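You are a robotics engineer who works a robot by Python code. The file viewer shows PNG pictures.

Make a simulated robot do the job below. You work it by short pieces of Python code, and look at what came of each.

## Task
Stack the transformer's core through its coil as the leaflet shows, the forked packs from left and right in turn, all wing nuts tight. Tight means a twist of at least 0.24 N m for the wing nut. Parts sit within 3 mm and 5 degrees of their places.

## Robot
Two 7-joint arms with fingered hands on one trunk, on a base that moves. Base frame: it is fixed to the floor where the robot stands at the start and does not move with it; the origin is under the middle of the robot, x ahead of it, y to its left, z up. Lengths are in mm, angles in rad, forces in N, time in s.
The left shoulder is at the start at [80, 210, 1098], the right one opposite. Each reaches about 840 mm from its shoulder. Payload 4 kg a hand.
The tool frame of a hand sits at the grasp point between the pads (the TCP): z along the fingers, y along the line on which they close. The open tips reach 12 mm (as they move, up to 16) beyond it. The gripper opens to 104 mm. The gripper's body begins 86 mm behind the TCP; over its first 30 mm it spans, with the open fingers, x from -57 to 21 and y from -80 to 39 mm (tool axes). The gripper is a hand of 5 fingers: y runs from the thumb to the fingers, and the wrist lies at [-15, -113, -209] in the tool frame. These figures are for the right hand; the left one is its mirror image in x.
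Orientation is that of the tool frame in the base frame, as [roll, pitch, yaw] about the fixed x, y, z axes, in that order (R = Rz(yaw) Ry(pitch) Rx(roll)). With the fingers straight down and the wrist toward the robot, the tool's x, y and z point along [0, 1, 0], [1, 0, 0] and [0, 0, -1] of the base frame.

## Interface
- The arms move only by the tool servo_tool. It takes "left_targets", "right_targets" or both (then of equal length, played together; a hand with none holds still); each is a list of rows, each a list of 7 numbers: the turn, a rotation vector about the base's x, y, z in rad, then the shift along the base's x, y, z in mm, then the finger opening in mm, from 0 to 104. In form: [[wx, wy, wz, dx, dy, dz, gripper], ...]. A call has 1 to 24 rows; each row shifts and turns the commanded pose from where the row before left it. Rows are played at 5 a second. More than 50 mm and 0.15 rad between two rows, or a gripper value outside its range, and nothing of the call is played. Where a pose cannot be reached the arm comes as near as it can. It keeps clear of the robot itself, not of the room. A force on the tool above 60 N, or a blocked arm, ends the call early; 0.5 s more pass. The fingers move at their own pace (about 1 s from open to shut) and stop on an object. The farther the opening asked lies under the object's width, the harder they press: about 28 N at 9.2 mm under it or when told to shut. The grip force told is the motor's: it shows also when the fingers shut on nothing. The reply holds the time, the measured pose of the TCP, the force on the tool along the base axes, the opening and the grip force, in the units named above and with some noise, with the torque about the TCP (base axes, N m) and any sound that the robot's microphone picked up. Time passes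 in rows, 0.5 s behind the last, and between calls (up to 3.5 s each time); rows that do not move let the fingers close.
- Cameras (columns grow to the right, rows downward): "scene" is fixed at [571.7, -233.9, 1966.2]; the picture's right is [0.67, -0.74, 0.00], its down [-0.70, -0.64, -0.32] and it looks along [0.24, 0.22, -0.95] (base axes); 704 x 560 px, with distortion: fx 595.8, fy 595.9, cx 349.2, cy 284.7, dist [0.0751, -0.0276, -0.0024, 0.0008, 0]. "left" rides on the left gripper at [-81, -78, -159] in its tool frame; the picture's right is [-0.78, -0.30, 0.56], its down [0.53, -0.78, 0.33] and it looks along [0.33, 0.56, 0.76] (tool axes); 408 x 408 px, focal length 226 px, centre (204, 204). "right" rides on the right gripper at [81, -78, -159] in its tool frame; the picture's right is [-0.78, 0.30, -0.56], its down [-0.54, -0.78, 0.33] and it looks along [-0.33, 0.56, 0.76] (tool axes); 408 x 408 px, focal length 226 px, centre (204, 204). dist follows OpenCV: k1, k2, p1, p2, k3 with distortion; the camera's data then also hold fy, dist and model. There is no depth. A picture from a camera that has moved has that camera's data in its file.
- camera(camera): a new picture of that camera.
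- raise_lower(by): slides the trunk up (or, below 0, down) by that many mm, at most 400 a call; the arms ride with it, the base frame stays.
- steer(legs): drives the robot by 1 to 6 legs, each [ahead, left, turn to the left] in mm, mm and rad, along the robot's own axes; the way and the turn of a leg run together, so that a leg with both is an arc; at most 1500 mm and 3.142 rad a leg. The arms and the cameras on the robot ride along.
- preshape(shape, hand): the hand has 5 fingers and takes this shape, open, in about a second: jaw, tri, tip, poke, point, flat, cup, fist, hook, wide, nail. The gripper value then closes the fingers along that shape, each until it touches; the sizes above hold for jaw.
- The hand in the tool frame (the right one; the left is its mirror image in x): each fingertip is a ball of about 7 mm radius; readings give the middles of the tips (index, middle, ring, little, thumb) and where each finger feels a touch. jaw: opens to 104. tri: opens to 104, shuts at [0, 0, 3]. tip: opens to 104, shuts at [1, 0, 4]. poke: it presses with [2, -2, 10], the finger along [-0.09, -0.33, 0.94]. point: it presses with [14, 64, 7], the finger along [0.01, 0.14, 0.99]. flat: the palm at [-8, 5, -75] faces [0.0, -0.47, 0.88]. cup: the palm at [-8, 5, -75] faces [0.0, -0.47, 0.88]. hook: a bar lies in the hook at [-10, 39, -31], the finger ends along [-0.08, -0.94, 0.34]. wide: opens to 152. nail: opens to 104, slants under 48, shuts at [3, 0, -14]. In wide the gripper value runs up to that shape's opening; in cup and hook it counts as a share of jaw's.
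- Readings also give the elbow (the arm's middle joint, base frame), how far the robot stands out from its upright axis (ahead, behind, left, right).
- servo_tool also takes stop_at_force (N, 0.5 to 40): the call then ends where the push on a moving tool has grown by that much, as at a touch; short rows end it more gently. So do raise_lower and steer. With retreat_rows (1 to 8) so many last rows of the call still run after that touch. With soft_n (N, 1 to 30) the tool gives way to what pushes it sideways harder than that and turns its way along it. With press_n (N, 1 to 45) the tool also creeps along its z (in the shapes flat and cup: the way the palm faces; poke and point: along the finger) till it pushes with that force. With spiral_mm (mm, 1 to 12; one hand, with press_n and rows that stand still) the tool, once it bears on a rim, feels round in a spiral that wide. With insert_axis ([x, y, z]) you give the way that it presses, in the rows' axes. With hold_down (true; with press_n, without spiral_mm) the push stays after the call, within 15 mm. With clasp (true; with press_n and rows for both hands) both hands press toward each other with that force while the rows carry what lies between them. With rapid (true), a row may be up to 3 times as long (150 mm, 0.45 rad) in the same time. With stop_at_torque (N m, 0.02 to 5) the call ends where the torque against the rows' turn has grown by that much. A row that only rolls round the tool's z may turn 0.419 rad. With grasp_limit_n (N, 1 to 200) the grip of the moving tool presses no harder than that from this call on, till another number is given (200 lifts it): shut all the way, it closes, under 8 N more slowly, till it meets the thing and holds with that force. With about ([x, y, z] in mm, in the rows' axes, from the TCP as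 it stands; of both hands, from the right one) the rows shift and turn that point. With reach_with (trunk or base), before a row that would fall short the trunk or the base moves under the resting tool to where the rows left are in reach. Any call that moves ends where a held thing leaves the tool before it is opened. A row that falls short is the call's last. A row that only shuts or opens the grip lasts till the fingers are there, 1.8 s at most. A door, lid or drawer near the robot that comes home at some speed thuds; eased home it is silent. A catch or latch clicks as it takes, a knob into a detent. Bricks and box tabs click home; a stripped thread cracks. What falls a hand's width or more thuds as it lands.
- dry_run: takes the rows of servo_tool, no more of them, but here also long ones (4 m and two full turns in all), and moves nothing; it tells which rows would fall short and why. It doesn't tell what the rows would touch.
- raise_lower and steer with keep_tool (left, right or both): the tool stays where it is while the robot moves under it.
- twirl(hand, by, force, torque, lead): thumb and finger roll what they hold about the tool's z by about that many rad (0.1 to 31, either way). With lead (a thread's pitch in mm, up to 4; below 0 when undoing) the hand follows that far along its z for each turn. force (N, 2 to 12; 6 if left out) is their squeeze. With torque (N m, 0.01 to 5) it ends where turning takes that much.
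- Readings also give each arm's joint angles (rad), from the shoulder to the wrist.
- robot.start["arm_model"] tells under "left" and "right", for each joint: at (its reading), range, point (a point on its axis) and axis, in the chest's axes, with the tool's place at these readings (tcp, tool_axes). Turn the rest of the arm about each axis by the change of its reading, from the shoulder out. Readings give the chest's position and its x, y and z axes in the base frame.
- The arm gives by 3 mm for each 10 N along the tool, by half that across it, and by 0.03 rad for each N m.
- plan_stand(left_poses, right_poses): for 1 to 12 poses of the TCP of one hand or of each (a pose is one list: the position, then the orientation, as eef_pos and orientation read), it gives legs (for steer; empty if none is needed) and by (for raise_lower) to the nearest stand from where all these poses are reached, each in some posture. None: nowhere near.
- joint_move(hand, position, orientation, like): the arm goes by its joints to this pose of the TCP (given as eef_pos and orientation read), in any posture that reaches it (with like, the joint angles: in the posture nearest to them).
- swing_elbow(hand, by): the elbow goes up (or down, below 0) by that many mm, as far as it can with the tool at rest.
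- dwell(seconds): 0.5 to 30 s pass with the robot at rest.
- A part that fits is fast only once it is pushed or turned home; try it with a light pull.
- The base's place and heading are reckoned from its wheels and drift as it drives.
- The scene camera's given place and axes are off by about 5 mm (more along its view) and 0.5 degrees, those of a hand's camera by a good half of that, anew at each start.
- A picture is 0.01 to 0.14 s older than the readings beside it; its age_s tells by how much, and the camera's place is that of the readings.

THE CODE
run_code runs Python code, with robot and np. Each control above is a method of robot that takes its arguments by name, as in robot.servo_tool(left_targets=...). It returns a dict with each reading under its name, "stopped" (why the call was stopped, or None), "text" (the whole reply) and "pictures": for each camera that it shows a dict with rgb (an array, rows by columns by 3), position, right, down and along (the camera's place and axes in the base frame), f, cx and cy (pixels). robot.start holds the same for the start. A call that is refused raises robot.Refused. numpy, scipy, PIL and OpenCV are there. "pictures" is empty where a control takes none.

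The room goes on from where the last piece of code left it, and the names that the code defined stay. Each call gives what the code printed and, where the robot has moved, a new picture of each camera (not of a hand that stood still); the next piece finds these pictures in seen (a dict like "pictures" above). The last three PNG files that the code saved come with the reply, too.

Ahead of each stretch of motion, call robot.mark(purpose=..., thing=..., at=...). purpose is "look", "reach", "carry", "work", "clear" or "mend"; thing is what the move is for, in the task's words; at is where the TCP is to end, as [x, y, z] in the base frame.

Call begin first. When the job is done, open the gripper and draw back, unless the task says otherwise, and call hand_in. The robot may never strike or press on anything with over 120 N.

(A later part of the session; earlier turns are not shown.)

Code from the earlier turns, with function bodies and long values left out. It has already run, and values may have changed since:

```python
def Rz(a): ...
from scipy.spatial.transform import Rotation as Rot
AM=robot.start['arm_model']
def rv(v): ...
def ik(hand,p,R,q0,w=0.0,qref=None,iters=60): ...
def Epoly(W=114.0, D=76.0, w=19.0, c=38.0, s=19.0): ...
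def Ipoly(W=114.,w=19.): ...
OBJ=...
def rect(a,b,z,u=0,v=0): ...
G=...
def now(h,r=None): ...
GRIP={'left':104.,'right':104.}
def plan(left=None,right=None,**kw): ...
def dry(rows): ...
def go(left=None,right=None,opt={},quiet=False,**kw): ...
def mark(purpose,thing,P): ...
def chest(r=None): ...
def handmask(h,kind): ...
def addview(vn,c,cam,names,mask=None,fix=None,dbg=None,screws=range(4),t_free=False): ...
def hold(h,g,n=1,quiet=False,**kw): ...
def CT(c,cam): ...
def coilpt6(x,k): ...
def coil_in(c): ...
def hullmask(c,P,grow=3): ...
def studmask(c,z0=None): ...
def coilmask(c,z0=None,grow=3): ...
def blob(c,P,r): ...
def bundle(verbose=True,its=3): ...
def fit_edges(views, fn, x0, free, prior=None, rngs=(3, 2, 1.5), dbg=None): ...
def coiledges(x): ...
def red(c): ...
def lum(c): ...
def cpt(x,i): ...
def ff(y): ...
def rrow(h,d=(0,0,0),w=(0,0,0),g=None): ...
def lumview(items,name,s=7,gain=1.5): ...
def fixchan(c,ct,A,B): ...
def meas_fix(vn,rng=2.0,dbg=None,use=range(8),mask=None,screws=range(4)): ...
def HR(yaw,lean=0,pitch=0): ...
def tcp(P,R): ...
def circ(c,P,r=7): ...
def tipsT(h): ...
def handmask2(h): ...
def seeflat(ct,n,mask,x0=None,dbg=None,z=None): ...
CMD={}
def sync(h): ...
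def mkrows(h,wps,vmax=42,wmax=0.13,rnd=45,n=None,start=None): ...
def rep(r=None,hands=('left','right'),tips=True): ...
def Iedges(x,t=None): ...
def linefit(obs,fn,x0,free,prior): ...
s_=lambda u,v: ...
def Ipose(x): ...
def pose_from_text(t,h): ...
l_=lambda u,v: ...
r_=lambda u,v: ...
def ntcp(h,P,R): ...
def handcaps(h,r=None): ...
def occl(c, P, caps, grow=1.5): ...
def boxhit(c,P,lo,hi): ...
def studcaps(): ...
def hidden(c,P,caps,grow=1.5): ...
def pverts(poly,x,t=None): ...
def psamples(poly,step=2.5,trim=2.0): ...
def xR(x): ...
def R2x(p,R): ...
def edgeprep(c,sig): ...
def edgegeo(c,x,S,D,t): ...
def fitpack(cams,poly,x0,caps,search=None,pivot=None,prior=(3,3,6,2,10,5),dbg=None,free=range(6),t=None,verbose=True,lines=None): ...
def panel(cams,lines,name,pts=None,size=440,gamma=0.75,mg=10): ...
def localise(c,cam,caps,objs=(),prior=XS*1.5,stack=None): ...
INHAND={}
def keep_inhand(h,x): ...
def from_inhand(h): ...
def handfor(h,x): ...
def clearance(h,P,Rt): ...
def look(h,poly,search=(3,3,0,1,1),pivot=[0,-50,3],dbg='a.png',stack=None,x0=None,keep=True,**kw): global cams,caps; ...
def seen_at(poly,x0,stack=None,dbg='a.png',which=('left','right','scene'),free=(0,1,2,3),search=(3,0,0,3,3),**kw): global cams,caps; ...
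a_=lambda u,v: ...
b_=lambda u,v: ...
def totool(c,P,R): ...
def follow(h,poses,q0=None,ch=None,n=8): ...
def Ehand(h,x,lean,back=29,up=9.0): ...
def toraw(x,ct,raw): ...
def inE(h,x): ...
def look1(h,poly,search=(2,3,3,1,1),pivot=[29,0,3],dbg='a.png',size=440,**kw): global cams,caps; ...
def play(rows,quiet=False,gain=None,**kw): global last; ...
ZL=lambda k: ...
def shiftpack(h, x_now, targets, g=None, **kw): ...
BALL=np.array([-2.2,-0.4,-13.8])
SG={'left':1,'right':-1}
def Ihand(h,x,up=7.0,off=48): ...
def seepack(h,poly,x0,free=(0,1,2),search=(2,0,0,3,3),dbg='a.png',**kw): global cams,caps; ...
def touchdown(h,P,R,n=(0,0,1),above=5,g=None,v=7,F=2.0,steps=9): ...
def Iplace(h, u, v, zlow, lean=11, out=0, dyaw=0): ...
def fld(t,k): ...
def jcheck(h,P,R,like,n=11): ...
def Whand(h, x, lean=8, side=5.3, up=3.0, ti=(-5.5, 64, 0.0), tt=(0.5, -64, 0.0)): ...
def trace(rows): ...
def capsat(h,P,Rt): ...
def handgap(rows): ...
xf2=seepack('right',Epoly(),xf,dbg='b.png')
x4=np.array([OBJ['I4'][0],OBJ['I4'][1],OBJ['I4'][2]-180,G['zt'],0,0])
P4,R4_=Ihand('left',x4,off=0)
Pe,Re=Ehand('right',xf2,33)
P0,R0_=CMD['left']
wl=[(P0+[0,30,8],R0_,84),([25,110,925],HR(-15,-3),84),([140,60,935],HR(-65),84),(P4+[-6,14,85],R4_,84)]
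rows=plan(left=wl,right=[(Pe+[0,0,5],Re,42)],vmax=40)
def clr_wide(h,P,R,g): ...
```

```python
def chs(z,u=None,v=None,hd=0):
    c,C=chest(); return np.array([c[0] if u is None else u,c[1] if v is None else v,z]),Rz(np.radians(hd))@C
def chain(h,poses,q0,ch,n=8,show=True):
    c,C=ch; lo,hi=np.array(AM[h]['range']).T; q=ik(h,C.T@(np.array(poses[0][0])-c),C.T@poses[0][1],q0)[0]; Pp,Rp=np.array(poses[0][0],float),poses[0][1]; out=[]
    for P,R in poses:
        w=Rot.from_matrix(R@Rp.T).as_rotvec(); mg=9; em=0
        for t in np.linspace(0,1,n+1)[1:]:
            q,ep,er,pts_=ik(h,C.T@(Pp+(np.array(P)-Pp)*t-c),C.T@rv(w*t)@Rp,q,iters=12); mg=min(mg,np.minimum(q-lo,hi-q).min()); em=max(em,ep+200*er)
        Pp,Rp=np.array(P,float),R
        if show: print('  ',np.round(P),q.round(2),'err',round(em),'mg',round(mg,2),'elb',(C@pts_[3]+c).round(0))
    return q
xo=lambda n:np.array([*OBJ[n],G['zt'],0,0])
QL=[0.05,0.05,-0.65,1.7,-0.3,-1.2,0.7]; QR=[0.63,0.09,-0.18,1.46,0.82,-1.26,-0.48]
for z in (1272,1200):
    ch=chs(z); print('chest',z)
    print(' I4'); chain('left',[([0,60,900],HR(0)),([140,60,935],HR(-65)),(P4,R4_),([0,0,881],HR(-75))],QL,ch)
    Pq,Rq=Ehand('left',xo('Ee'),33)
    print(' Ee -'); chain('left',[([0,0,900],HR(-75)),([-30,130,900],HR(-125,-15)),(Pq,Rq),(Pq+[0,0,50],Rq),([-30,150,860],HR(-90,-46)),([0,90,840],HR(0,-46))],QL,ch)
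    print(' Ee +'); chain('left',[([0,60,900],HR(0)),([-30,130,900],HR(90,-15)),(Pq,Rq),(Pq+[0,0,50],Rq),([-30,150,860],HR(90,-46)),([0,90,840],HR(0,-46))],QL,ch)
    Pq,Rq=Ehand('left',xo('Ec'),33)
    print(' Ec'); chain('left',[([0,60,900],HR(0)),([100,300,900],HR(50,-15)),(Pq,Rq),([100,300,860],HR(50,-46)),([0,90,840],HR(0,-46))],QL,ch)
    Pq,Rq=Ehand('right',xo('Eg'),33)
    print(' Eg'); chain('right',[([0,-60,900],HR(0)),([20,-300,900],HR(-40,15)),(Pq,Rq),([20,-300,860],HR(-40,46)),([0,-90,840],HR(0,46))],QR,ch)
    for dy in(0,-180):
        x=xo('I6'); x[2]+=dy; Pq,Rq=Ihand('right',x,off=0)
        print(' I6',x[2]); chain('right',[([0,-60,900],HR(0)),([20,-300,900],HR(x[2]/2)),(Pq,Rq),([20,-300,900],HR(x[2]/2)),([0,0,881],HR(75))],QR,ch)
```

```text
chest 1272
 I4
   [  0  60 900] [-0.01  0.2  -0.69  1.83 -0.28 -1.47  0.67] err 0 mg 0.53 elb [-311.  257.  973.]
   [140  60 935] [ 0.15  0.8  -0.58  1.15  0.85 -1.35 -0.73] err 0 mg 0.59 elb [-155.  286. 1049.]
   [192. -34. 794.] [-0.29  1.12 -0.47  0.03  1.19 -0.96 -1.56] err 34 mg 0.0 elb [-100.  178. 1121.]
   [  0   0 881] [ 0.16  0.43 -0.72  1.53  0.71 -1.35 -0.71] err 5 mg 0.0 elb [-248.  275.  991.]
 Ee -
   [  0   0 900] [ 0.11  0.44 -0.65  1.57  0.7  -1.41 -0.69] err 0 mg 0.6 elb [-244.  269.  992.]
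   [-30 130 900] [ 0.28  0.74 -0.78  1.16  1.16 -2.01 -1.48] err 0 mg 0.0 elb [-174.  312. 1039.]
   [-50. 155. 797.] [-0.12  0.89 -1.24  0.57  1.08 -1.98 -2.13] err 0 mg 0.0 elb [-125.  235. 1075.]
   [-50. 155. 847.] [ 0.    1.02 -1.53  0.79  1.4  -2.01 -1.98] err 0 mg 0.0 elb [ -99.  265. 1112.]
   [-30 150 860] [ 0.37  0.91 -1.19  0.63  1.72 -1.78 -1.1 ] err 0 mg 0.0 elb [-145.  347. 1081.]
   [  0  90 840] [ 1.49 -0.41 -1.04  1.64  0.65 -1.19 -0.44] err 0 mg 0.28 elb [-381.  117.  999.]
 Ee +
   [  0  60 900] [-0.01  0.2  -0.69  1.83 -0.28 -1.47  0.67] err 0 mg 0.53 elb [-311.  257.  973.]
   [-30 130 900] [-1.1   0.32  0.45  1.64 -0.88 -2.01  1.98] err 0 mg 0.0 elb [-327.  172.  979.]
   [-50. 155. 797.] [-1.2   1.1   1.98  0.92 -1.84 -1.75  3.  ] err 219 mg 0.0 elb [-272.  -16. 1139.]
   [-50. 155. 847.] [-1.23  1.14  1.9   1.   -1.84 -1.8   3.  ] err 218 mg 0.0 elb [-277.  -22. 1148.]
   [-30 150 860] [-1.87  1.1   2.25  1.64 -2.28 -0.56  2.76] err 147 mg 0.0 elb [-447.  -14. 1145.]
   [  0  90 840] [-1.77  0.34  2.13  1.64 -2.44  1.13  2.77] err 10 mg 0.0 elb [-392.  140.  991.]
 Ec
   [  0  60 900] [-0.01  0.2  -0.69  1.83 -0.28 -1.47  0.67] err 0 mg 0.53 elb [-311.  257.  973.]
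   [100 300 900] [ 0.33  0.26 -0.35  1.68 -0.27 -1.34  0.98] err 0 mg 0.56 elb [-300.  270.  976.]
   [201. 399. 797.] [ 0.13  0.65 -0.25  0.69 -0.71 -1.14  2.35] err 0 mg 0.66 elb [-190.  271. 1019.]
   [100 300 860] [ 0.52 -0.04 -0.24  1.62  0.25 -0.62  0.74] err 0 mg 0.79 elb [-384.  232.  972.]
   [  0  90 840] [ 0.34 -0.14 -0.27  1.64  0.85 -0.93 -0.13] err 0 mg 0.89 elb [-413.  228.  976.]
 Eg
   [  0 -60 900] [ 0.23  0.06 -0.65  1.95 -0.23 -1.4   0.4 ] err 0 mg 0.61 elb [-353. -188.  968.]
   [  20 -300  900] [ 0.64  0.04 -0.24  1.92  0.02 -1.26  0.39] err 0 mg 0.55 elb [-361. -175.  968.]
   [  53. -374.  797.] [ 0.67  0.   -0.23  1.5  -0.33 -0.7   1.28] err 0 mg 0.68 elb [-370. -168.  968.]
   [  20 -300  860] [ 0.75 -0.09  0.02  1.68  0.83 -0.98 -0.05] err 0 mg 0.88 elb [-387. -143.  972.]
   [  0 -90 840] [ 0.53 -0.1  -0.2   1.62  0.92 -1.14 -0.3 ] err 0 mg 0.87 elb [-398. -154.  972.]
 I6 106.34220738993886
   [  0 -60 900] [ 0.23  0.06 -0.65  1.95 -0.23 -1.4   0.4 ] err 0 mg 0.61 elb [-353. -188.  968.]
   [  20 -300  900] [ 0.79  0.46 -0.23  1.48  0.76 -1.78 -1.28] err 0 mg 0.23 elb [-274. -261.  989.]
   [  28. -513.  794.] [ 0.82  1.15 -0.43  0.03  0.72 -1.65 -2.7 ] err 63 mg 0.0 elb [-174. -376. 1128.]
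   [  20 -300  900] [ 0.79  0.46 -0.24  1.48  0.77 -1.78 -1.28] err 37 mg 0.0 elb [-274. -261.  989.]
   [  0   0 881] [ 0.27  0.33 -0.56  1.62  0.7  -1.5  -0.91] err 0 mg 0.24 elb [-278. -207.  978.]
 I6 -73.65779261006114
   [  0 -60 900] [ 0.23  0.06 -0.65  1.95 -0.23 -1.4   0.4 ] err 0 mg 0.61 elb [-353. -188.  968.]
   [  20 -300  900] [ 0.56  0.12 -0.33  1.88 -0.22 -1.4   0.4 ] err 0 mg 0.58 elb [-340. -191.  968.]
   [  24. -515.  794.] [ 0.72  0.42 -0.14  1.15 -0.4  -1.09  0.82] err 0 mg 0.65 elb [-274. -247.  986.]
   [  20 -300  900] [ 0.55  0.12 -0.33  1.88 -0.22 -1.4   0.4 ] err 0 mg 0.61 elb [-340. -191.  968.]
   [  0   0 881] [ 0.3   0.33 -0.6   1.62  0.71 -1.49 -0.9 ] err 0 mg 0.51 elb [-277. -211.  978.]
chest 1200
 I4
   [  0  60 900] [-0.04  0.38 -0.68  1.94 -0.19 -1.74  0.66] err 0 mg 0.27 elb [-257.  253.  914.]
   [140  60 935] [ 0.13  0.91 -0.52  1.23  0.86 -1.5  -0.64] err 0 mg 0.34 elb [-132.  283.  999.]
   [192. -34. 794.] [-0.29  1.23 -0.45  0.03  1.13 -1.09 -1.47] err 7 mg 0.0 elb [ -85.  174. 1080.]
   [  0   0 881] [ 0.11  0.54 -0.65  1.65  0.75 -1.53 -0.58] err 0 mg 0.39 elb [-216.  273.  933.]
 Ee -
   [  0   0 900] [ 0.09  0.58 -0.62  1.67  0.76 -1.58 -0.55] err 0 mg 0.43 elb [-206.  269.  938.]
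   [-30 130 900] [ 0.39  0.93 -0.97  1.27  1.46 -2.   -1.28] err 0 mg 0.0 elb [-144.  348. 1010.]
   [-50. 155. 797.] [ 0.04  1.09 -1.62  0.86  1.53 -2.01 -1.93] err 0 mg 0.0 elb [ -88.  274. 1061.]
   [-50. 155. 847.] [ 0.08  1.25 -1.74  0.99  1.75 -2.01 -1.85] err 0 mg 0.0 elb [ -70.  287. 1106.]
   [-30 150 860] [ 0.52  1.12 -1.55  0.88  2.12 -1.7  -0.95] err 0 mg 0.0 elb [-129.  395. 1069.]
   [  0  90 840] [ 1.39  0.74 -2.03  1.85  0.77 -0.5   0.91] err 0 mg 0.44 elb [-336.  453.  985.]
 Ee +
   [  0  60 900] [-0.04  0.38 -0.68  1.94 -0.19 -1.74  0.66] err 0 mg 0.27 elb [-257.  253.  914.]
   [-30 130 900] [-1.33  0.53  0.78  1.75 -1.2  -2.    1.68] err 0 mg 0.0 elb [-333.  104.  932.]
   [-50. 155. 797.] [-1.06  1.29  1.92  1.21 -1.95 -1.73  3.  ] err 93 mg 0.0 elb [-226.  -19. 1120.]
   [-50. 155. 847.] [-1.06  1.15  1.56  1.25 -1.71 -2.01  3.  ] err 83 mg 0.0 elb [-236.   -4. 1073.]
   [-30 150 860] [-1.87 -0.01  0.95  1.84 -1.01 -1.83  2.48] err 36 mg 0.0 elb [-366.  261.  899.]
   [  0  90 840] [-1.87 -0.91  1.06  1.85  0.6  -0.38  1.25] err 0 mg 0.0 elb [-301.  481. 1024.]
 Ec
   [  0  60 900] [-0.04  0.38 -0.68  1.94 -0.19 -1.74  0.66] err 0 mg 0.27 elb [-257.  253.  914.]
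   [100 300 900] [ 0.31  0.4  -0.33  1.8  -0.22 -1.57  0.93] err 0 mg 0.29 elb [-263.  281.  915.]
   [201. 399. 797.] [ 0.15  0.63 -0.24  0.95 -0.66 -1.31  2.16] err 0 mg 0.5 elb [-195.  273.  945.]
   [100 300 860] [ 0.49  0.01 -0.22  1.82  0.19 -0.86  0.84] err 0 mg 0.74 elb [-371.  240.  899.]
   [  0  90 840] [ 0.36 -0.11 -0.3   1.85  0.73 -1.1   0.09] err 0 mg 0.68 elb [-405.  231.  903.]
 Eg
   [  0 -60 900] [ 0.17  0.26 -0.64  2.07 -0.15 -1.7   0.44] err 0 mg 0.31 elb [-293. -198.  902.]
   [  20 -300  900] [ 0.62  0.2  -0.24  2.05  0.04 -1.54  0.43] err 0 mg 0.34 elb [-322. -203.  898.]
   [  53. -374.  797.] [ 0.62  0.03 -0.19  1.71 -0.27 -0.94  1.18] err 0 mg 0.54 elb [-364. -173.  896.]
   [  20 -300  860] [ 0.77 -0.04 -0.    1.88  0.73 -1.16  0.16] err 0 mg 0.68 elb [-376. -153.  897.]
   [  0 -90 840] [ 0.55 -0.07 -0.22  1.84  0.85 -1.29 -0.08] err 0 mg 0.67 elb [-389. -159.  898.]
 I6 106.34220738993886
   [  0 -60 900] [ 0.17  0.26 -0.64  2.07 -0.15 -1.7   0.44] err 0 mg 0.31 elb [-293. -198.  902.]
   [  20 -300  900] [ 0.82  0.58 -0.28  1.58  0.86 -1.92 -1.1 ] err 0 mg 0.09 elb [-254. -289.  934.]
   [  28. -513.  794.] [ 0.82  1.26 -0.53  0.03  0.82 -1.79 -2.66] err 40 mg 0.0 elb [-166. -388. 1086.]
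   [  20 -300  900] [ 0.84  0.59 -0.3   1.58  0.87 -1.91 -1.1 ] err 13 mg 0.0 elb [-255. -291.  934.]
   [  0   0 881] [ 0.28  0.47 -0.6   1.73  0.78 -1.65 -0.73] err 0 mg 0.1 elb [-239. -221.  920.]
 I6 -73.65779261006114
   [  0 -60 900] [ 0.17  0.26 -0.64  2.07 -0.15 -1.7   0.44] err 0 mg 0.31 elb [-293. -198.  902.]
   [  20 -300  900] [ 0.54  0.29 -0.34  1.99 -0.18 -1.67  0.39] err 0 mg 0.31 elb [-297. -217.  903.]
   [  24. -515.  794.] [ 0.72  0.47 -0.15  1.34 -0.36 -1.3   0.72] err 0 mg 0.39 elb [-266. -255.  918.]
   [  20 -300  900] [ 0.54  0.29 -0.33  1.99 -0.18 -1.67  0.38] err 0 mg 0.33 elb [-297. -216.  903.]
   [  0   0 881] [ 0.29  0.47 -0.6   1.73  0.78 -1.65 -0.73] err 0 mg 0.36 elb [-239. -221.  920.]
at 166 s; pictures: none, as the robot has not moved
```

```python
for z,u in ((1272,None),(1350,None),(1420,None),(1272,-380),(1350,-380)):
  for lean in (15,33):
    ch=chs(z,u); print('chest',z,u,'lean',lean)
    Pq,Rq=Ehand('left',xo('Ee'),lean)
    chain('left',[([0,60,840],HR(0)),([-30,150,870],HR(-90,-10)),(Pq,Rq),(Pq+[0,0,40],HR(-174,-lean-5)),([-30,170,860],HR(-90,-40)),([0,90,840],HR(0,-46))][0:],QL,ch)
```

```text
chest 1272 None lean 15
   [  0  60 840] [ 0.02  0.1  -0.68  1.7  -0.34 -1.26  0.7 ] err 0 mg 0.75 elb [-340.  257.  971.]
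   [-30 150 870] [ 0.39  0.4  -0.47  1.45  0.87 -1.84 -1.26] err 0 mg 0.17 elb [-266.  291.  987.]
   [-49. 151. 796.] [ 0.08  0.73 -0.96  0.87  0.86 -2.01 -2.3 ] err 0 mg 0.0 elb [-166.  275. 1038.]
   [-49. 151. 836.] [ 0.14  0.9  -1.3   0.94  1.2  -2.01 -2.1 ] err 0 mg 0.0 elb [-128.  295. 1078.]
   [-30 170 860] [ 0.44  0.8  -0.94  0.79  1.42 -1.85 -1.12] err 0 mg 0.0 elb [-175.  347. 1053.]
   [  0  90 840] [ 0.99 -0.21 -0.79  1.64  0.79 -1.02 -0.23] err 0 mg 0.24 elb [-407.  188.  980.]
chest 1272 None lean 33
   [  0  60 840] [ 0.02  0.1  -0.68  1.7  -0.34 -1.26  0.7 ] err 0 mg 0.75 elb [-340.  257.  971.]
   [-30 150 870] [ 0.39  0.4  -0.47  1.45  0.87 -1.84 -1.26] err 0 mg 0.17 elb [-266.  291.  987.]
   [-50. 155. 797.] [-0.14  0.85 -1.11  0.57  0.96 -2.01 -2.15] err 0 mg 0.0 elb [-133.  231. 1066.]
   [-50. 155. 837.] [-0.1   1.02 -1.56  0.65  1.41 -2.01 -1.99] err 0 mg 0.0 elb [ -98.  240. 1112.]
   [-30 170 860] [ 0.51  0.89 -1.22  0.79  1.67 -1.75 -1.11] err 0 mg 0.0 elb [-164.  371. 1076.]
   [  0  90 840] [ 1.49 -0.41 -1.04  1.64  0.65 -1.19 -0.44] err 0 mg 0.26 elb [-381.  117.  999.]
chest 1350 None lean 15
   [  0  60 840] [ 0.02  0.06 -0.68  1.47 -0.4  -1.01  0.79] err 0 mg 1.0 elb [-353.  257. 1048.]
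   [-30 150 870] [ 0.35  0.34 -0.43  1.24  0.8  -1.66 -1.44] err 0 mg 0.34 elb [-279.  281. 1060.]
   [-49. 151. 796.] [-0.11  0.73 -0.83  0.5   0.77 -1.77 -2.46] err 0 mg 0.22 elb [-164.  238. 1114.]
   [-49. 151. 836.] [-0.09  0.73 -0.85  0.63  0.74 -1.92 -2.34] err 0 mg 0.09 elb [-163.  242. 1116.]
   [-30 170 860] [ 0.19  0.77 -0.45  0.41  1.01 -1.78 -1.41] err 0 mg 0.1 elb [-164.  289. 1119.]
   [  0  90 840] [ 0.31 -0.1  -0.25  1.35  1.04 -0.77 -0.4 ] err 0 mg 0.28 elb [-403.  233. 1052.]
chest 1350 None lean 33
   [  0  60 840] [ 0.02  0.06 -0.68  1.47 -0.4  -1.01  0.79] err 0 mg 1.0 elb [-353.  257. 1048.]
   [-30 150 870] [ 0.35  0.34 -0.43  1.24  0.8  -1.66 -1.44] err 0 mg 0.34 elb [-279.  281. 1060.]
   [-50. 155. 797.] [-0.43  0.89 -0.82  0.03  0.75 -1.72 -2.37] err 10 mg 0.0 elb [-144.  165. 1147.]
   [-50. 155. 837.] [-0.45  0.92 -0.84  0.06  0.74 -1.84 -2.3 ] err 9 mg 0.0 elb [-139.  158. 1155.]
   [-30 170 860] [ 0.2   0.77 -0.5   0.41  1.05 -1.78 -1.41] err 13 mg 0.0 elb [-164.  292. 1120.]
   [  0  90 840] [ 0.36 -0.1  -0.3   1.35  1.03 -0.78 -0.4 ] err 0 mg 0.29 elb [-403.  231. 1052.]
chest 1420 None lean 15
   [  0  60 840] [ 0.01  0.09 -0.71  1.21 -0.47 -0.81  0.95] err 0 mg 1.17 elb [-342.  257. 1119.]
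   [-30 150 870] [ 0.37  0.37 -0.52  0.99  0.85 -1.46 -1.57] err 0 mg 0.54 elb [-273.  287. 1132.]
   [-49. 151. 796.] [-0.33  0.81 -0.79  0.03  0.86 -1.48 -2.63] err 17 mg 0.0 elb [-153.  192. 1199.]
   [-49. 151. 836.] [-0.36  0.86 -0.82  0.03  0.84 -1.59 -2.55] err 15 mg 0.0 elb [-145.  181. 1210.]
   [-30 170 860] [ 0.09  0.85 -0.55  0.03  1.14 -1.57 -1.62] err 35 mg 0.0 elb [-142.  274. 1206.]
   [  0  90 840] [ 0.37 -0.01 -0.35  1.02  1.32 -0.66 -0.72] err 13 mg 0.0 elb [-377.  242. 1119.]
chest 1420 None lean 33
   [  0  60 840] [ 0.01  0.09 -0.71  1.21 -0.47 -0.81  0.95] err 0 mg 1.17 elb [-342.  257. 1119.]
   [-30 150 870] [ 0.37  0.37 -0.52  0.99  0.85 -1.46 -1.57] err 0 mg 0.54 elb [-273.  287. 1132.]
   [-50. 155. 797.] [-0.43  0.8  -0.85  0.03  0.79 -1.56 -2.38] err 54 mg 0.0 elb [-160.  173. 1199.]
   [-50. 155. 837.] [-0.45  0.84 -0.9   0.03  0.8  -1.68 -2.31] err 52 mg 0.0 elb [-153.  164. 1209.]
   [-30 170 860] [ 0.09  0.85 -0.58  0.03  1.17 -1.57 -1.62] err 53 mg 0.0 elb [-142.  275. 1207.]
   [  0  90 840] [ 0.41 -0.01 -0.39  1.02  1.32 -0.66 -0.72] err 13 mg 0.0 elb [-377.  242. 1119.]
chest 1272 -380 lean 15
   [  0  60 840] [ 0.01 -0.09 -0.7   1.83 -0.46 -1.25  0.7 ] err 0 mg 0.73 elb [-341.  256.  974.]
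   [-30 150 870] [ 0.24  0.2  -0.21  1.66  0.75 -1.94 -1.31] err 0 mg 0.07 elb [-262.  257.  973.]
   [-49. 151. 796.] [ 0.27  0.63 -1.21  1.14  0.96 -2.   -2.13] err 0 mg 0.0 elb [-138.  309. 1024.]
   [-49. 151. 836.] [ 0.28  0.81 -1.42  1.2   1.23 -2.01 -1.94] err 0 mg 0.0 elb [ -98.  323. 1061.]
   [-30 170 860] [ 0.66  0.65 -1.07  1.1   1.4  -1.86 -1.01] err 0 mg 0.0 elb [-173.  365. 1026.]
   [  0  90 840] [ 1.31 -0.56 -0.72  1.77  0.66 -1.27 -0.6 ] err 0 mg 0.22 elb [-356.   80. 1024.]
chest 1272 -380 lean 33
   [  0  60 840] [ 0.01 -0.09 -0.7   1.83 -0.46 -1.25  0.7 ] err 0 mg 0.73 elb [-341.  256.  974.]
   [-30 150 870] [ 0.24  0.2  -0.21  1.66  0.75 -1.94 -1.31] err 0 mg 0.07 elb [-262.  257.  973.]
   [-50. 155. 797.] [ 0.05  0.78 -1.36  0.9   1.12 -2.01 -1.93] err 0 mg 0.0 elb [ -92.  274. 1053.]
   [-50. 155. 837.] [ 0.05  0.94 -1.61  0.96  1.42 -2.01 -1.78] err 0 mg 0.0 elb [ -57.  276. 1094.]
   [-30 170 860] [ 0.73  0.76 -1.32  1.1   1.59 -1.74 -1.  ] err 0 mg 0.01 elb [-161.  394. 1050.]
   [  0  90 840] [ 1.87  0.58 -2.42  1.77  0.89 -0.4   0.45] err 0 mg 0.0 elb [-364.  408. 1029.]
chest 1350 -380 lean 15
   [  0  60 840] [ 0.04 -0.13 -0.69  1.6  -0.53 -0.99  0.79] err 0 mg 0.97 elb [-355.  254. 1054.]
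   [-30 150 870] [ 0.11  0.14 -0.06  1.45  0.66 -1.76 -1.5 ] err 0 mg 0.25 elb [-278.  248. 1049.]
   [-49. 151. 796.] [-0.13  0.46 -0.5   0.84  0.42 -1.91 -2.44] err 0 mg 0.08 elb [-182.  239. 1071.]
   [-49. 151. 836.] [ 0.02  0.53 -0.85  0.94  0.65 -2.01 -2.24] err 0 mg 0.0 elb [-158.  262. 1083.]
   [-30 170 860] [ 0.27  0.5  -0.36  0.81  0.87 -1.9  -1.32] err 0 mg 0.0 elb [-177.  286. 1077.]
   [  0  90 840] [ 0.36 -0.29 -0.22  1.48  1.05 -0.82 -0.51] err 0 mg 0.17 elb [-397.  211. 1067.]
chest 1350 -380 lean 33
   [  0  60 840] [ 0.04 -0.13 -0.69  1.6  -0.53 -0.99  0.79] err 0 mg 0.97 elb [-355.  254. 1054.]
   [-30 150 870] [ 0.11  0.14 -0.06  1.45  0.66 -1.76 -1.5 ] err 0 mg 0.25 elb [-278.  248. 1049.]
   [-50. 155. 797.] [-0.33  0.63 -0.54  0.49  0.42 -1.9  -2.24] err 0 mg 0.07 elb [-142.  201. 1094.]
   [-50. 155. 837.] [-0.21  0.68 -0.93  0.61  0.73 -2.01 -2.07] err 0 mg 0.0 elb [-120.  222. 1107.]
   [-30 170 860] [ 0.32  0.51 -0.46  0.81  0.94 -1.88 -1.3 ] err 0 mg 0.01 elb [-177.  294. 1078.]
   [  0  90 840] [ 0.48 -0.29 -0.29  1.48  1.03 -0.85 -0.53] err 0 mg 0.19 elb [-395.  200. 1067.]
at 166 s; pictures: none, as the robot has not moved
```

```python
P0,R0_=CMD['left']; Pe,Re=Ehand('right',xf2,33)
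wl=[(P0+[0,32,8],R0_,84),([-20,135,885],HR(-20,-4),84),([-35,190,915],HR(-60),84)]
rows=plan(left=wl,right=[(Pe+[0,0,5],Re,42)],vmax=36)
print([clr_wide('left',p,R,84) for p,R in trace(rows)['left']])
mark('reach','forked pack',Pe)
play(rows,quiet=True)
last=robot.preshape(shape='nail',hand='left'); GRIP['left']=104
print(inE('right',xf2))
xf3=seepack('right',Epoly(),xf2,search=None)
Pe,Re=Ehand('right',xf3,33); print(Pe,now('right')[0],CMD['right'][0])
```

```text
[(17, 29), (38, 50), (50, 59), (60, 67), (69, 74), (77, 80), (85, 85), (93, 91), (101, 97), (103, 103), (105, 108), (106, 110)]
[[28.9, -28.5, 14.1], [29.3, 29.0, 15.2]]
fit [  27.01 -209.     94.95  801.22    0.      0.  ] n [130] rms 0.27 sd [0.1 0.1 0.1]
  diff [ 0.1 -0.7  0.1  0.   0.   0. ]
[  24.52526293 -174.53979883  797.12700433] [  24.5377482  -173.13605393  802.6       ] [  24.57474835 -173.47435576  802.36350216]
at 170 s; pictures: scene, right, left, a.png
```

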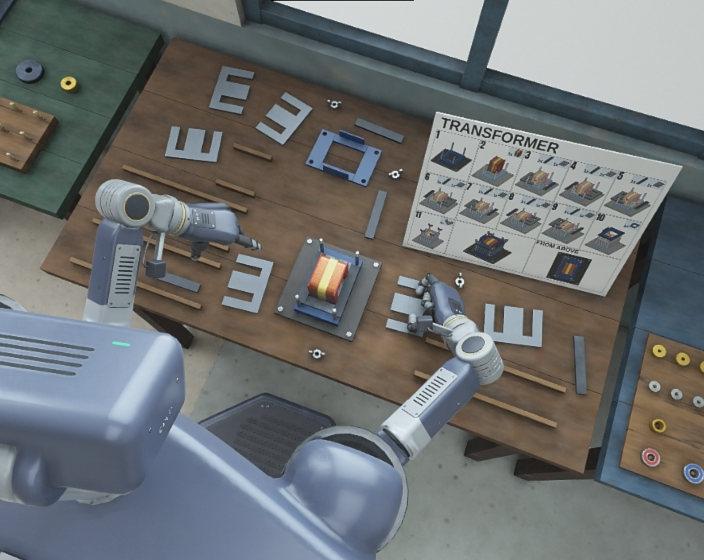

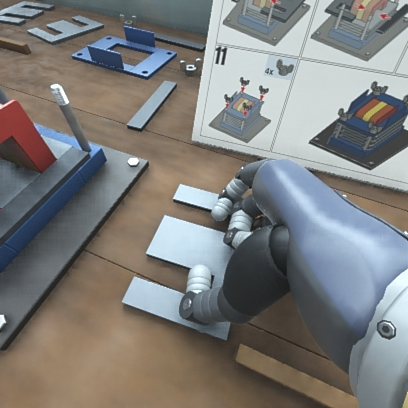

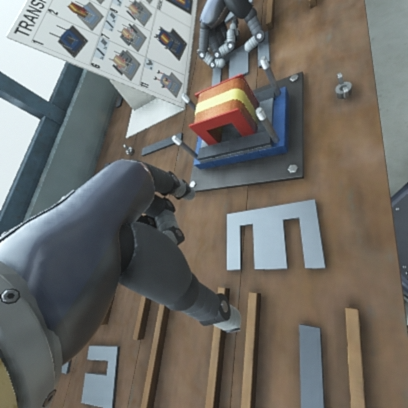

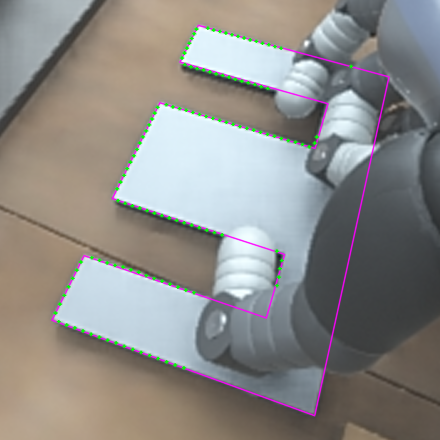

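```python
Pe,Re=Ehand('right',xf3,33,back=28.5); d=Pe-CMD['right'][0]
play({'right':[rrow('right',(d[0]/2,d[1]/2,-1.2))]*2+[rrow('right',(0,0,-1.2))]*6},stop_at_force=2.0)
print(inE('right',xf3))
if last['stopped']:
    play({'right':[rrow('right',g=37)]*2},press_n=3,insert_axis=[0,0,-1],grasp_limit_n=6)
    print(inE('right',xf3))
```

```text
right T [  24.7 -174.5  798.9] rpy [33.1 -0.2  5. ] F [0.3 0.5 2.2] M [0. 0. 0.] w 42.4 gf 0.1 q [ 0.63  0.1  -0.17  1.39  0.84 -1.22 -0.54] elb [-349. -179.  969.]
    tips [1.5, 27.9, -14.1] [0.5, -29.6, -15.0] mean F 
  t 173.6 chest z 1271.4 ['right_touch: [[-2.1, 34.8, -10.2], -, -, -, [-4.2, -41.1, -11.0]]', "stopped in row 5 (right hand): the force on the tool changed by as much as was asked; the commanded pose now lies on the row's line, as far along as the tool got"]
[[28.2, -28.5, 10.4], [26.8, 29.0, 10.4]]
right T [  25.  -174.1  798.6] rpy [33.1 -0.1  5.1] F [-0.3 -1.2  3. ] M [-0.06  0.11  0.  ] w 36.7 gf 0.0 q [ 0.63  0.1  -0.17  1.39  0.84 -1.22 -0.54] elb [-349. -179.  969.]
    tips [0.7, 26.2, -12.5] [2.6, -27.6, -15.2] mean F [-0.69 -0.58  2.31]
  t 174.7 chest z 1271.4 ['right_touch: [-, -, -, -, [-3.3, -40.0, -11.9]]']
[[28.8, -27.2, 8.3], [28.8, 26.6, 11.5]]
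at 175 s; pictures: scene, right, left
```

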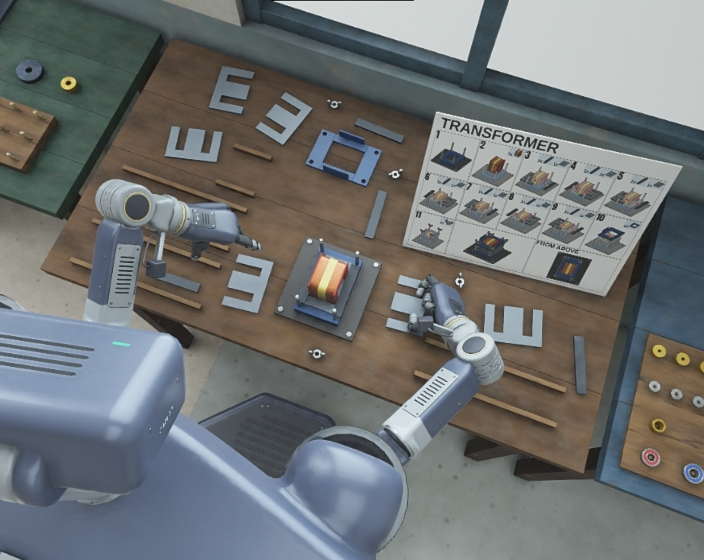

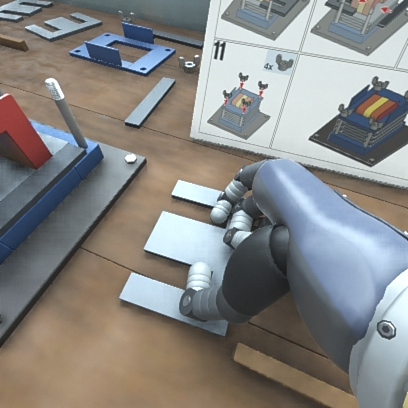

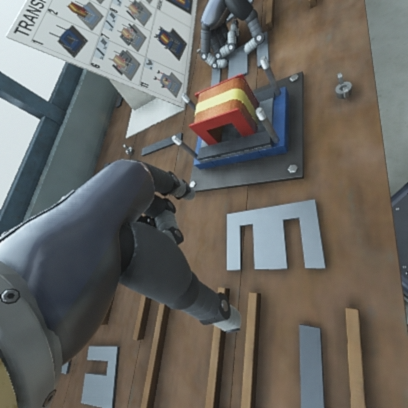

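```python
play({'right':[rrow('right',g=20)]},press_n=3,insert_axis=[0,0,-1],grasp_limit_n=7)
print(inE('right',xf3)); keep_inhand('right',xf3)
mark('carry','forked pack',[0,-37,836])
P0,R0_=CMD['right']; piv=np.array([1.0,0,-8]); Pp_=P0+R0_@piv; R1=xR(xf3)@HR(-90,40)
go(right=[(P0+[0,0,6],R0_,20),(Pp_+[0,0,24]-R1@piv,R1,20)],vmax=7,wmax=0.05,rnd=5,opt=dict(grasp_limit_n=16))
x=look1('right',Epoly(),search=(2,1.5,13.5,1,1),pivot=[30,0,3])
print('rel lean',np.degrees(np.arctan2(INHAND['right'][1][2,0],INHAND['right'][1][0,0])))
```

```text
right T [  24.4 -174.   798.7] rpy [33.2 -0.1  5.1] F [-0.9 -1.   2.7] M [-0.02  0.03  0.05] w 32.0 gf 7.1 q [ 0.63  0.1  -0.17  1.39  0.84 -1.22 -0.54] elb [-349. -179.  969.]
    tips [1.6, 22.8, -13.4] [2.2, -24.6, -14.9] mean F 
  t 177.8 chest z 1271.4 ['right_touch: [[-2.4, 17.8, -7.3], -, -, -, [-2.4, -21.6, -7.9]]']
[[29.2, -23.2, 9.6], [28.7, 24.2, 11.1]]
  track err right [ 0.6  0.4 -1.6] [ 0.1   0.03 -0.22]
right T [  24.9 -172.7  821.6] rpy [40.1  0.   4.7] F [-0.4  0.3 -3.9] M [-0.02  0.02  0.01] w 30.4 gf 16.2 q [ 0.65  0.13 -0.14  1.38  0.93 -1.31 -0.5 ] elb [-340. -184.  966.]
    tips [1.6, 22.8, -13.4] [2.1, -25.3, -14.8] mean F 
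  t 179.5 chest z 1272.3 ['right_touch: [[-2.7, 17.7, -7.3], [-17.1, 23.7, -24.7], -, -, [-1.7, -19.9, -6.5]]']
fit [  28.25 -206.34   94.42  824.53   -0.31    7.68] n [124] rms 0.22 sd [0.2 0.5 0.3 0.8 0.5 0.8]
  was [  27.2 -207.9   94.5  819.9    0.2   -6.9]
rel lean 47.78761028610164
at 180 s; pictures: scene, right, a.png
```

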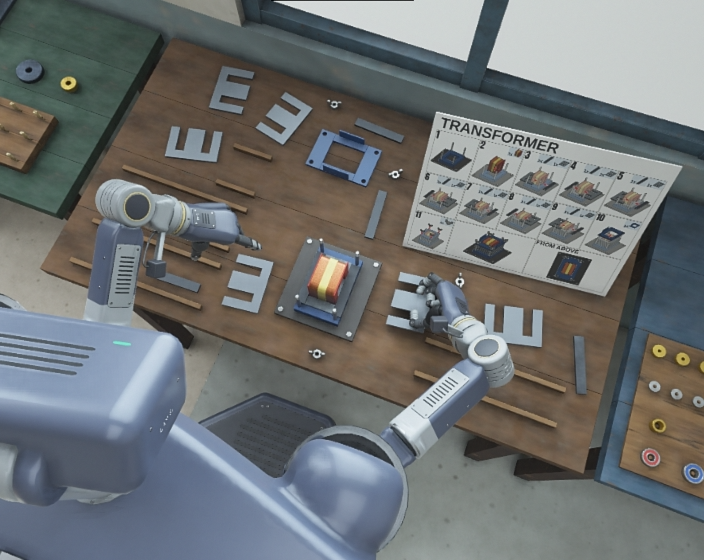

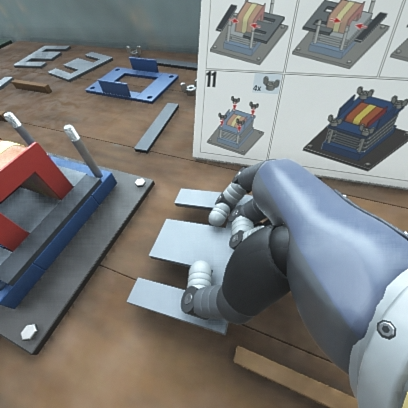

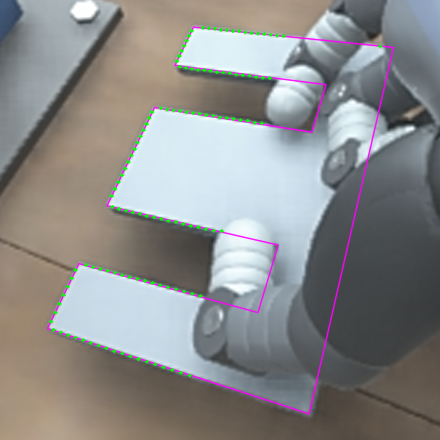

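```python
def Etarget(h,k,vb,dz=3.0,u=0.0,pitch=0): s=SG[h]; return np.array([u,s*vb,-90.*s,ZL(k)+dz,0,pitch])
Pa,Ra=handfor('right',Etarget('right',2,126)); P0,R0_=CMD['right']
go(right=[(np.r_[Pa[:2]+[3,-35],Pa[2]+2],Ra,20),(Pa,Ra,20)],vmax=16,wmax=0.06)
x=look('right',Epoly(),search=(1,1.5,1.5,2,2),pivot=[30,0,3],stack=12)
print('tip centre',xR(x)@[76,0,0]+[x[0],x[1],x[3]])
```

```text
track err right [ 0.1 -0.7 -0.8] [-0.18 -0.08 -0.06]
right T [ -0.6 -92.9 836.9] rpy [47.6  0.2  0.3] F [-0.6 -0.2 -3.5] M [-0.01  0.04  0.04] w 30.4 gf 16.4 q [ 0.57 -0.08 -0.2   1.56  0.97 -1.16 -0.34] elb [-396. -149.  970.]
    tips [1.6, 22.8, -13.4] [2.1, -25.3, -14.8] mean F 
  t 183.6 chest z 1272.3 ['right_touch: [[-2.8, 18.4, -6.4], [-17.5, 23.9, -25.4], -, -, [-1.4, -19.8, -6.7]]']
 loc left [-2.12 -0.8   0.25 -0.12  0.07  0.07] [117, 233, 6, 55, 26, 39] 2 cost 18.2
 loc right [-0.63  0.62 -0.23 -0.07  0.29  0.02] [232, 229, 192, 61, 88, 104, 5] 2 cost 18.5
fit [  -0.3  -127.18   89.99  835.81    0.21    0.82] n [56, 121, 138] rms 0.28 sd [0.2 0.2 0.2 0.4 0.2 0.4]
  was [   0.1 -126.7   89.9  835.4   -0.1    0.2]
tip centre [ -0.2800198  -51.18618996 834.7292091 ]
at 186 s; pictures: scene, right, a.png
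```

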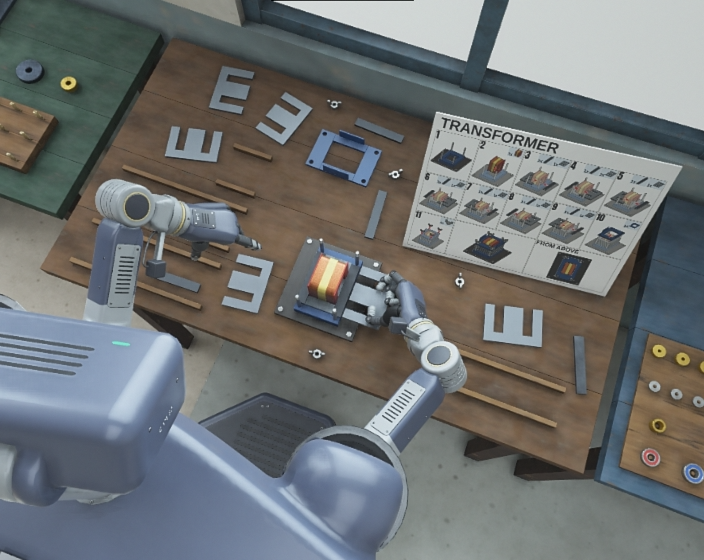

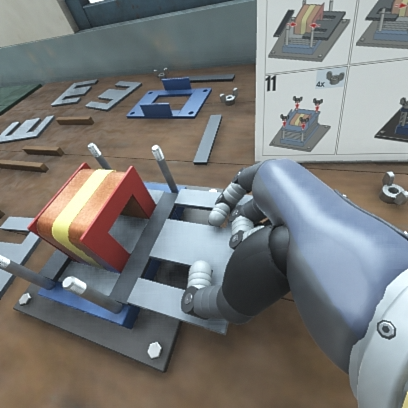

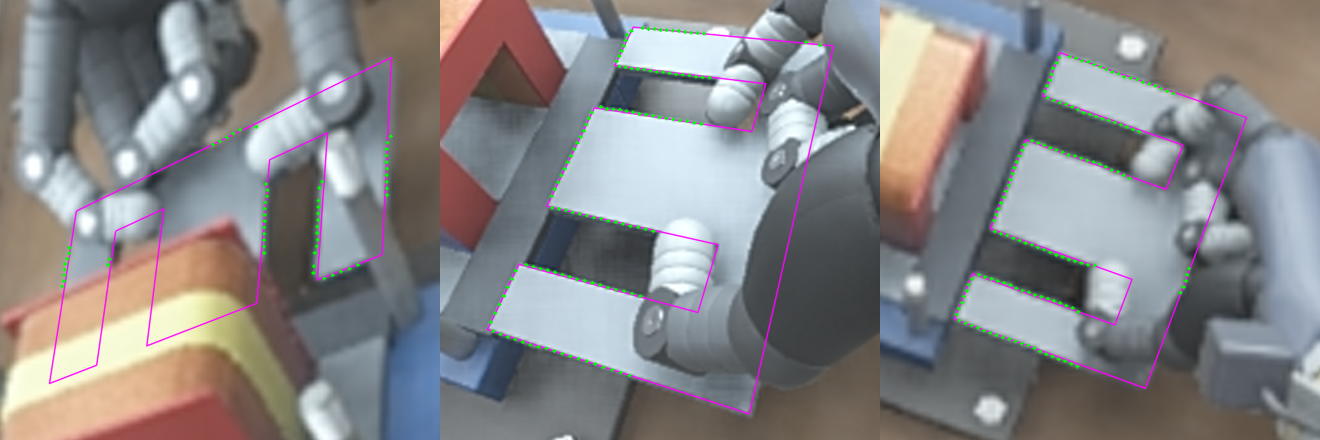

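```python
def rel_move(h,xt):
    # move the hand by the difference between the pack's measured pose and xt
    Pn,Rn=now(h); Pt,Rt=handfor(h,xt); P0,R0=CMD[h]; return Pt+(P0-Pn)*0.5,Rt
Pb,Rb_=rel_move('right',Etarget('right',2,120,dz=3.3)); Pc,Rc2=rel_move('right',Etarget('right',2,66,dz=3.0))
go(right=[(Pb,Rb_,20),(Pc,Rc2,20)],vmax=5,opt=dict(stop_at_force=3))
print(from_inhand('right').round(1))
if not last['stopped']:
    play({'right':[rrow('right',(0,0,-1.2))]*6},stop_at_force=2.0)
    print(from_inhand('right').round(1))
x=look('right',Epoly(),search=(1,1.5,1.5,2,2),pivot=[30,0,3],stack=12,keep=False)
```

```text
track err right [ 1.9  0.1 -0.4] [-0.3  -0.06 -0.09]
right T [  1.5 -31.3 837.7] rpy [48.1 -0.1  0.2] F [ 0.4  0.  -2.4] M [-0.02  0.01  0.02] w 30.4 gf 16.4 q [ 0.48 -0.13 -0.31  1.6   0.92 -0.99 -0.23] elb [-410. -148.  973.]
    tips [1.6, 22.8, -13.4] [2.1, -25.3, -14.8] mean F 
  t 191.0 chest z 1272.3 ['right_touch: [[-2.8, 18.6, -6.2], [-16.4, 24.3, -25.4], -, -, [-3.1, -20.0, -7.2]]']
[  1.8 -65.6  89.9 836.3  -0.1   0.3]
right T [ -0.  -30.7 834.4] rpy [48.1 -0.1  0.2] F [ 0.   1.2 -2. ] M [-0.01  0.01  0.01] w 30.7 gf 16.1 q [ 0.48 -0.13 -0.31  1.58  0.93 -0.98 -0.24] elb [-410. -148.  973.]
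    tips [1.6, 22.8, -13.4] [2.1, -25.3, -14.8] mean F 
  t 192.5 chest z 1272.3 ['right_touch: [[-3.0, 17.6, -7.4], [-16.8, 23.8, -25.2], -, -, [-2.1, -19.8, -6.8]]', "stopped in row 5 (right hand): the force on the tool changed by as much as was asked; the commanded pose now lies on the row's line, as far along as the tool got"]
[  0.2 -65.   89.9 833.   -0.1   0.3]
 loc left [-1.98 -0.75  0.52 -0.12  0.1   0.04] [113, 233, 55, 23, 39] 2 cost 14.8
 loc right [-0.44  1.37  0.03 -0.03  0.23 -0.01] [233, 224, 233, 172, 88, 85] 2 cost 18.1
fit [  0.09 -65.74  89.94 832.62   0.28  -0.16] n [29, 34, 60] rms 0.24 sd [0.5 0.5 0.5 1.5 0.5 1.4]
  was [  0.2 -65.   89.9 833.   -0.1   0.3]
at 194 s; pictures: scene, right, a.png
```

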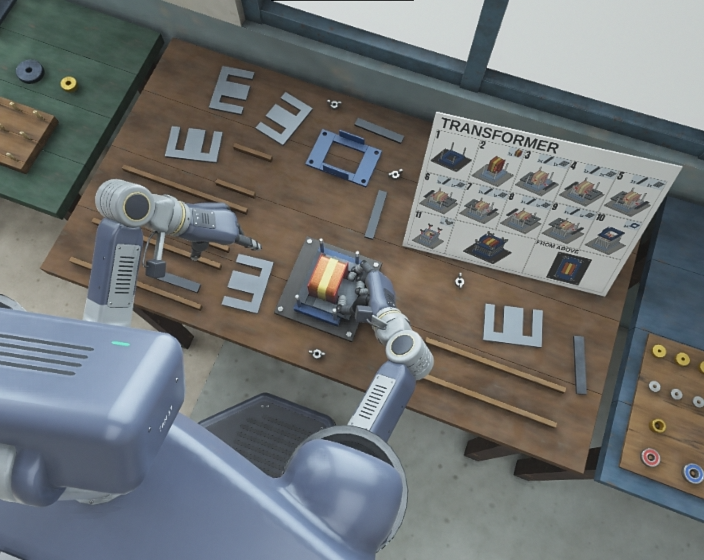

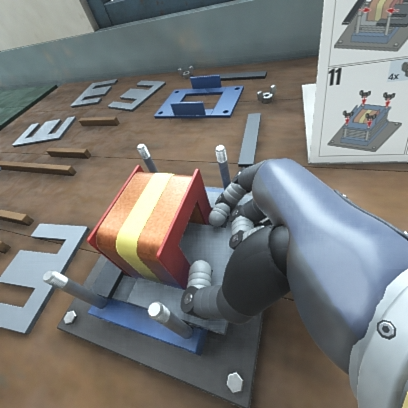

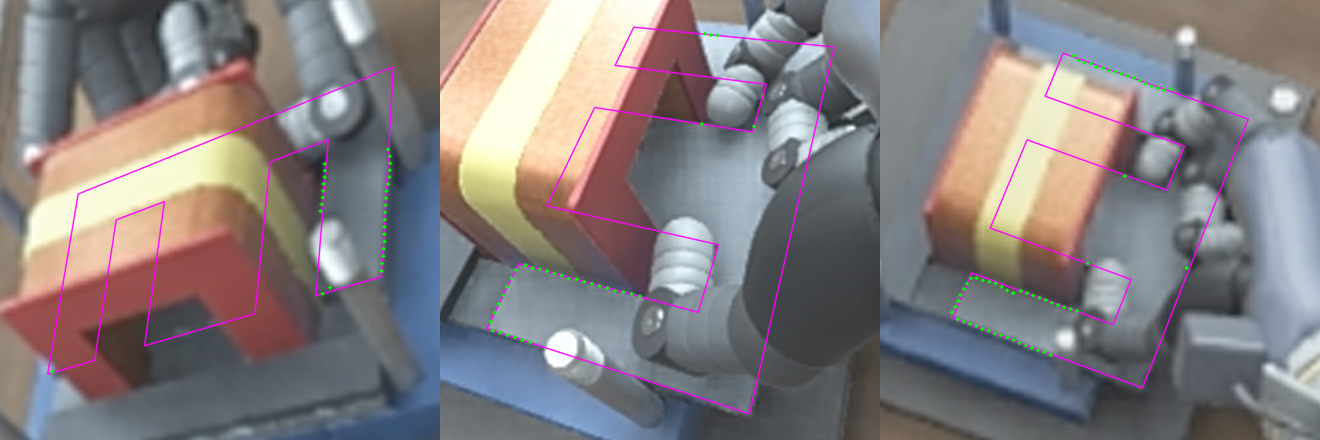

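```python
def ballpose(h,u,v,z,lean=40):
    s=SG[h]; R=HR(0,-s*lean); return np.array([u,s*v,z])-R@(np.array(BALL)*[s,1,1]),R
def ballnow(h): return tipsT(h)[[0,4]].mean(0)
def Epush(h,k,vend=54.3,dz=3.5):
    s=SG[h]; mark('work','forked pack',ballpose(h,0,vend,ZL(k)+dz)[0])
    hold(h,40,quiet=True); P0,R0=CMD[h]
    A,RA=ballpose(h,0,79,ZL(k)+19); B,RB_=ballpose(h,0,77,ZL(k)+dz)
    go(**{h:[(P0+[0,0,9],R0,40),(A,RA,40),(B,RB_,40)]},vmax=14,rnd=6,quiet=True)
    b=ballnow(h); print('ball',b.round(1)); n=int(np.ceil((abs(b[1])-vend)/3.5)); dzz=np.clip(ZL(k)+dz-b[2],-2,2)*0.6
    st=(abs(b[1])-vend)/n
    play({h:[rrow(h,(0,-s*st,dzz))]+[rrow(h,(0,-s*st,0))]*(n-1)},stop_at_force=5.0)
    print('ball',ballnow(h).round(1))
Epush('right',2)
xe2=seen_at(Epoly(),[0,-47.5,90,ZL(2),0,0],stack=12,free=(0,1,2),search=(1,0,0,2,3))
```

```text
ball [  0.2 -77.9 835.7]
  track err right [ 0.8 -2.6 -1.5] [0.28 0.12 0.15]
right T [  1.2 -48.7 823.6] rpy [40.3  0.1  0.2] F [ 0.2 -2.9 -1.8] M [0.03 0.02 0.02] w 40.3 gf 0.0 q [ 0.46 -0.13 -0.3   1.62  0.78 -0.97 -0.2 ] elb [-411. -149.  975.]
    tips [0.6, 27.3, -13.8] [1.0, -27.6, -14.9] mean F 
  t 199.1 chest z 1271.7 ['right_touch: [[5.1, 24.9, -6.3], -, -, -, [6.6, -23.2, -7.6]]']
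ball [  1.1 -57.4 835.1]
 loc left [-2.02 -0.76  0.49 -0.12  0.1   0.05] [115, 233, 55, 26, 39] 2 cost 13.0
 loc right [-1.36  1.16  0.58 -0.03  0.11  0.05] [233, 231, 123, 77, 87, 104, 4] 2 cost 19.5
fit [  0.26 -47.64  89.17 833.13   0.     0.  ] n [61, 82, 103] rms 0.24 sd [0.1 0.1 0.1]
at 201 s; pictures: scene, right, a.png
```

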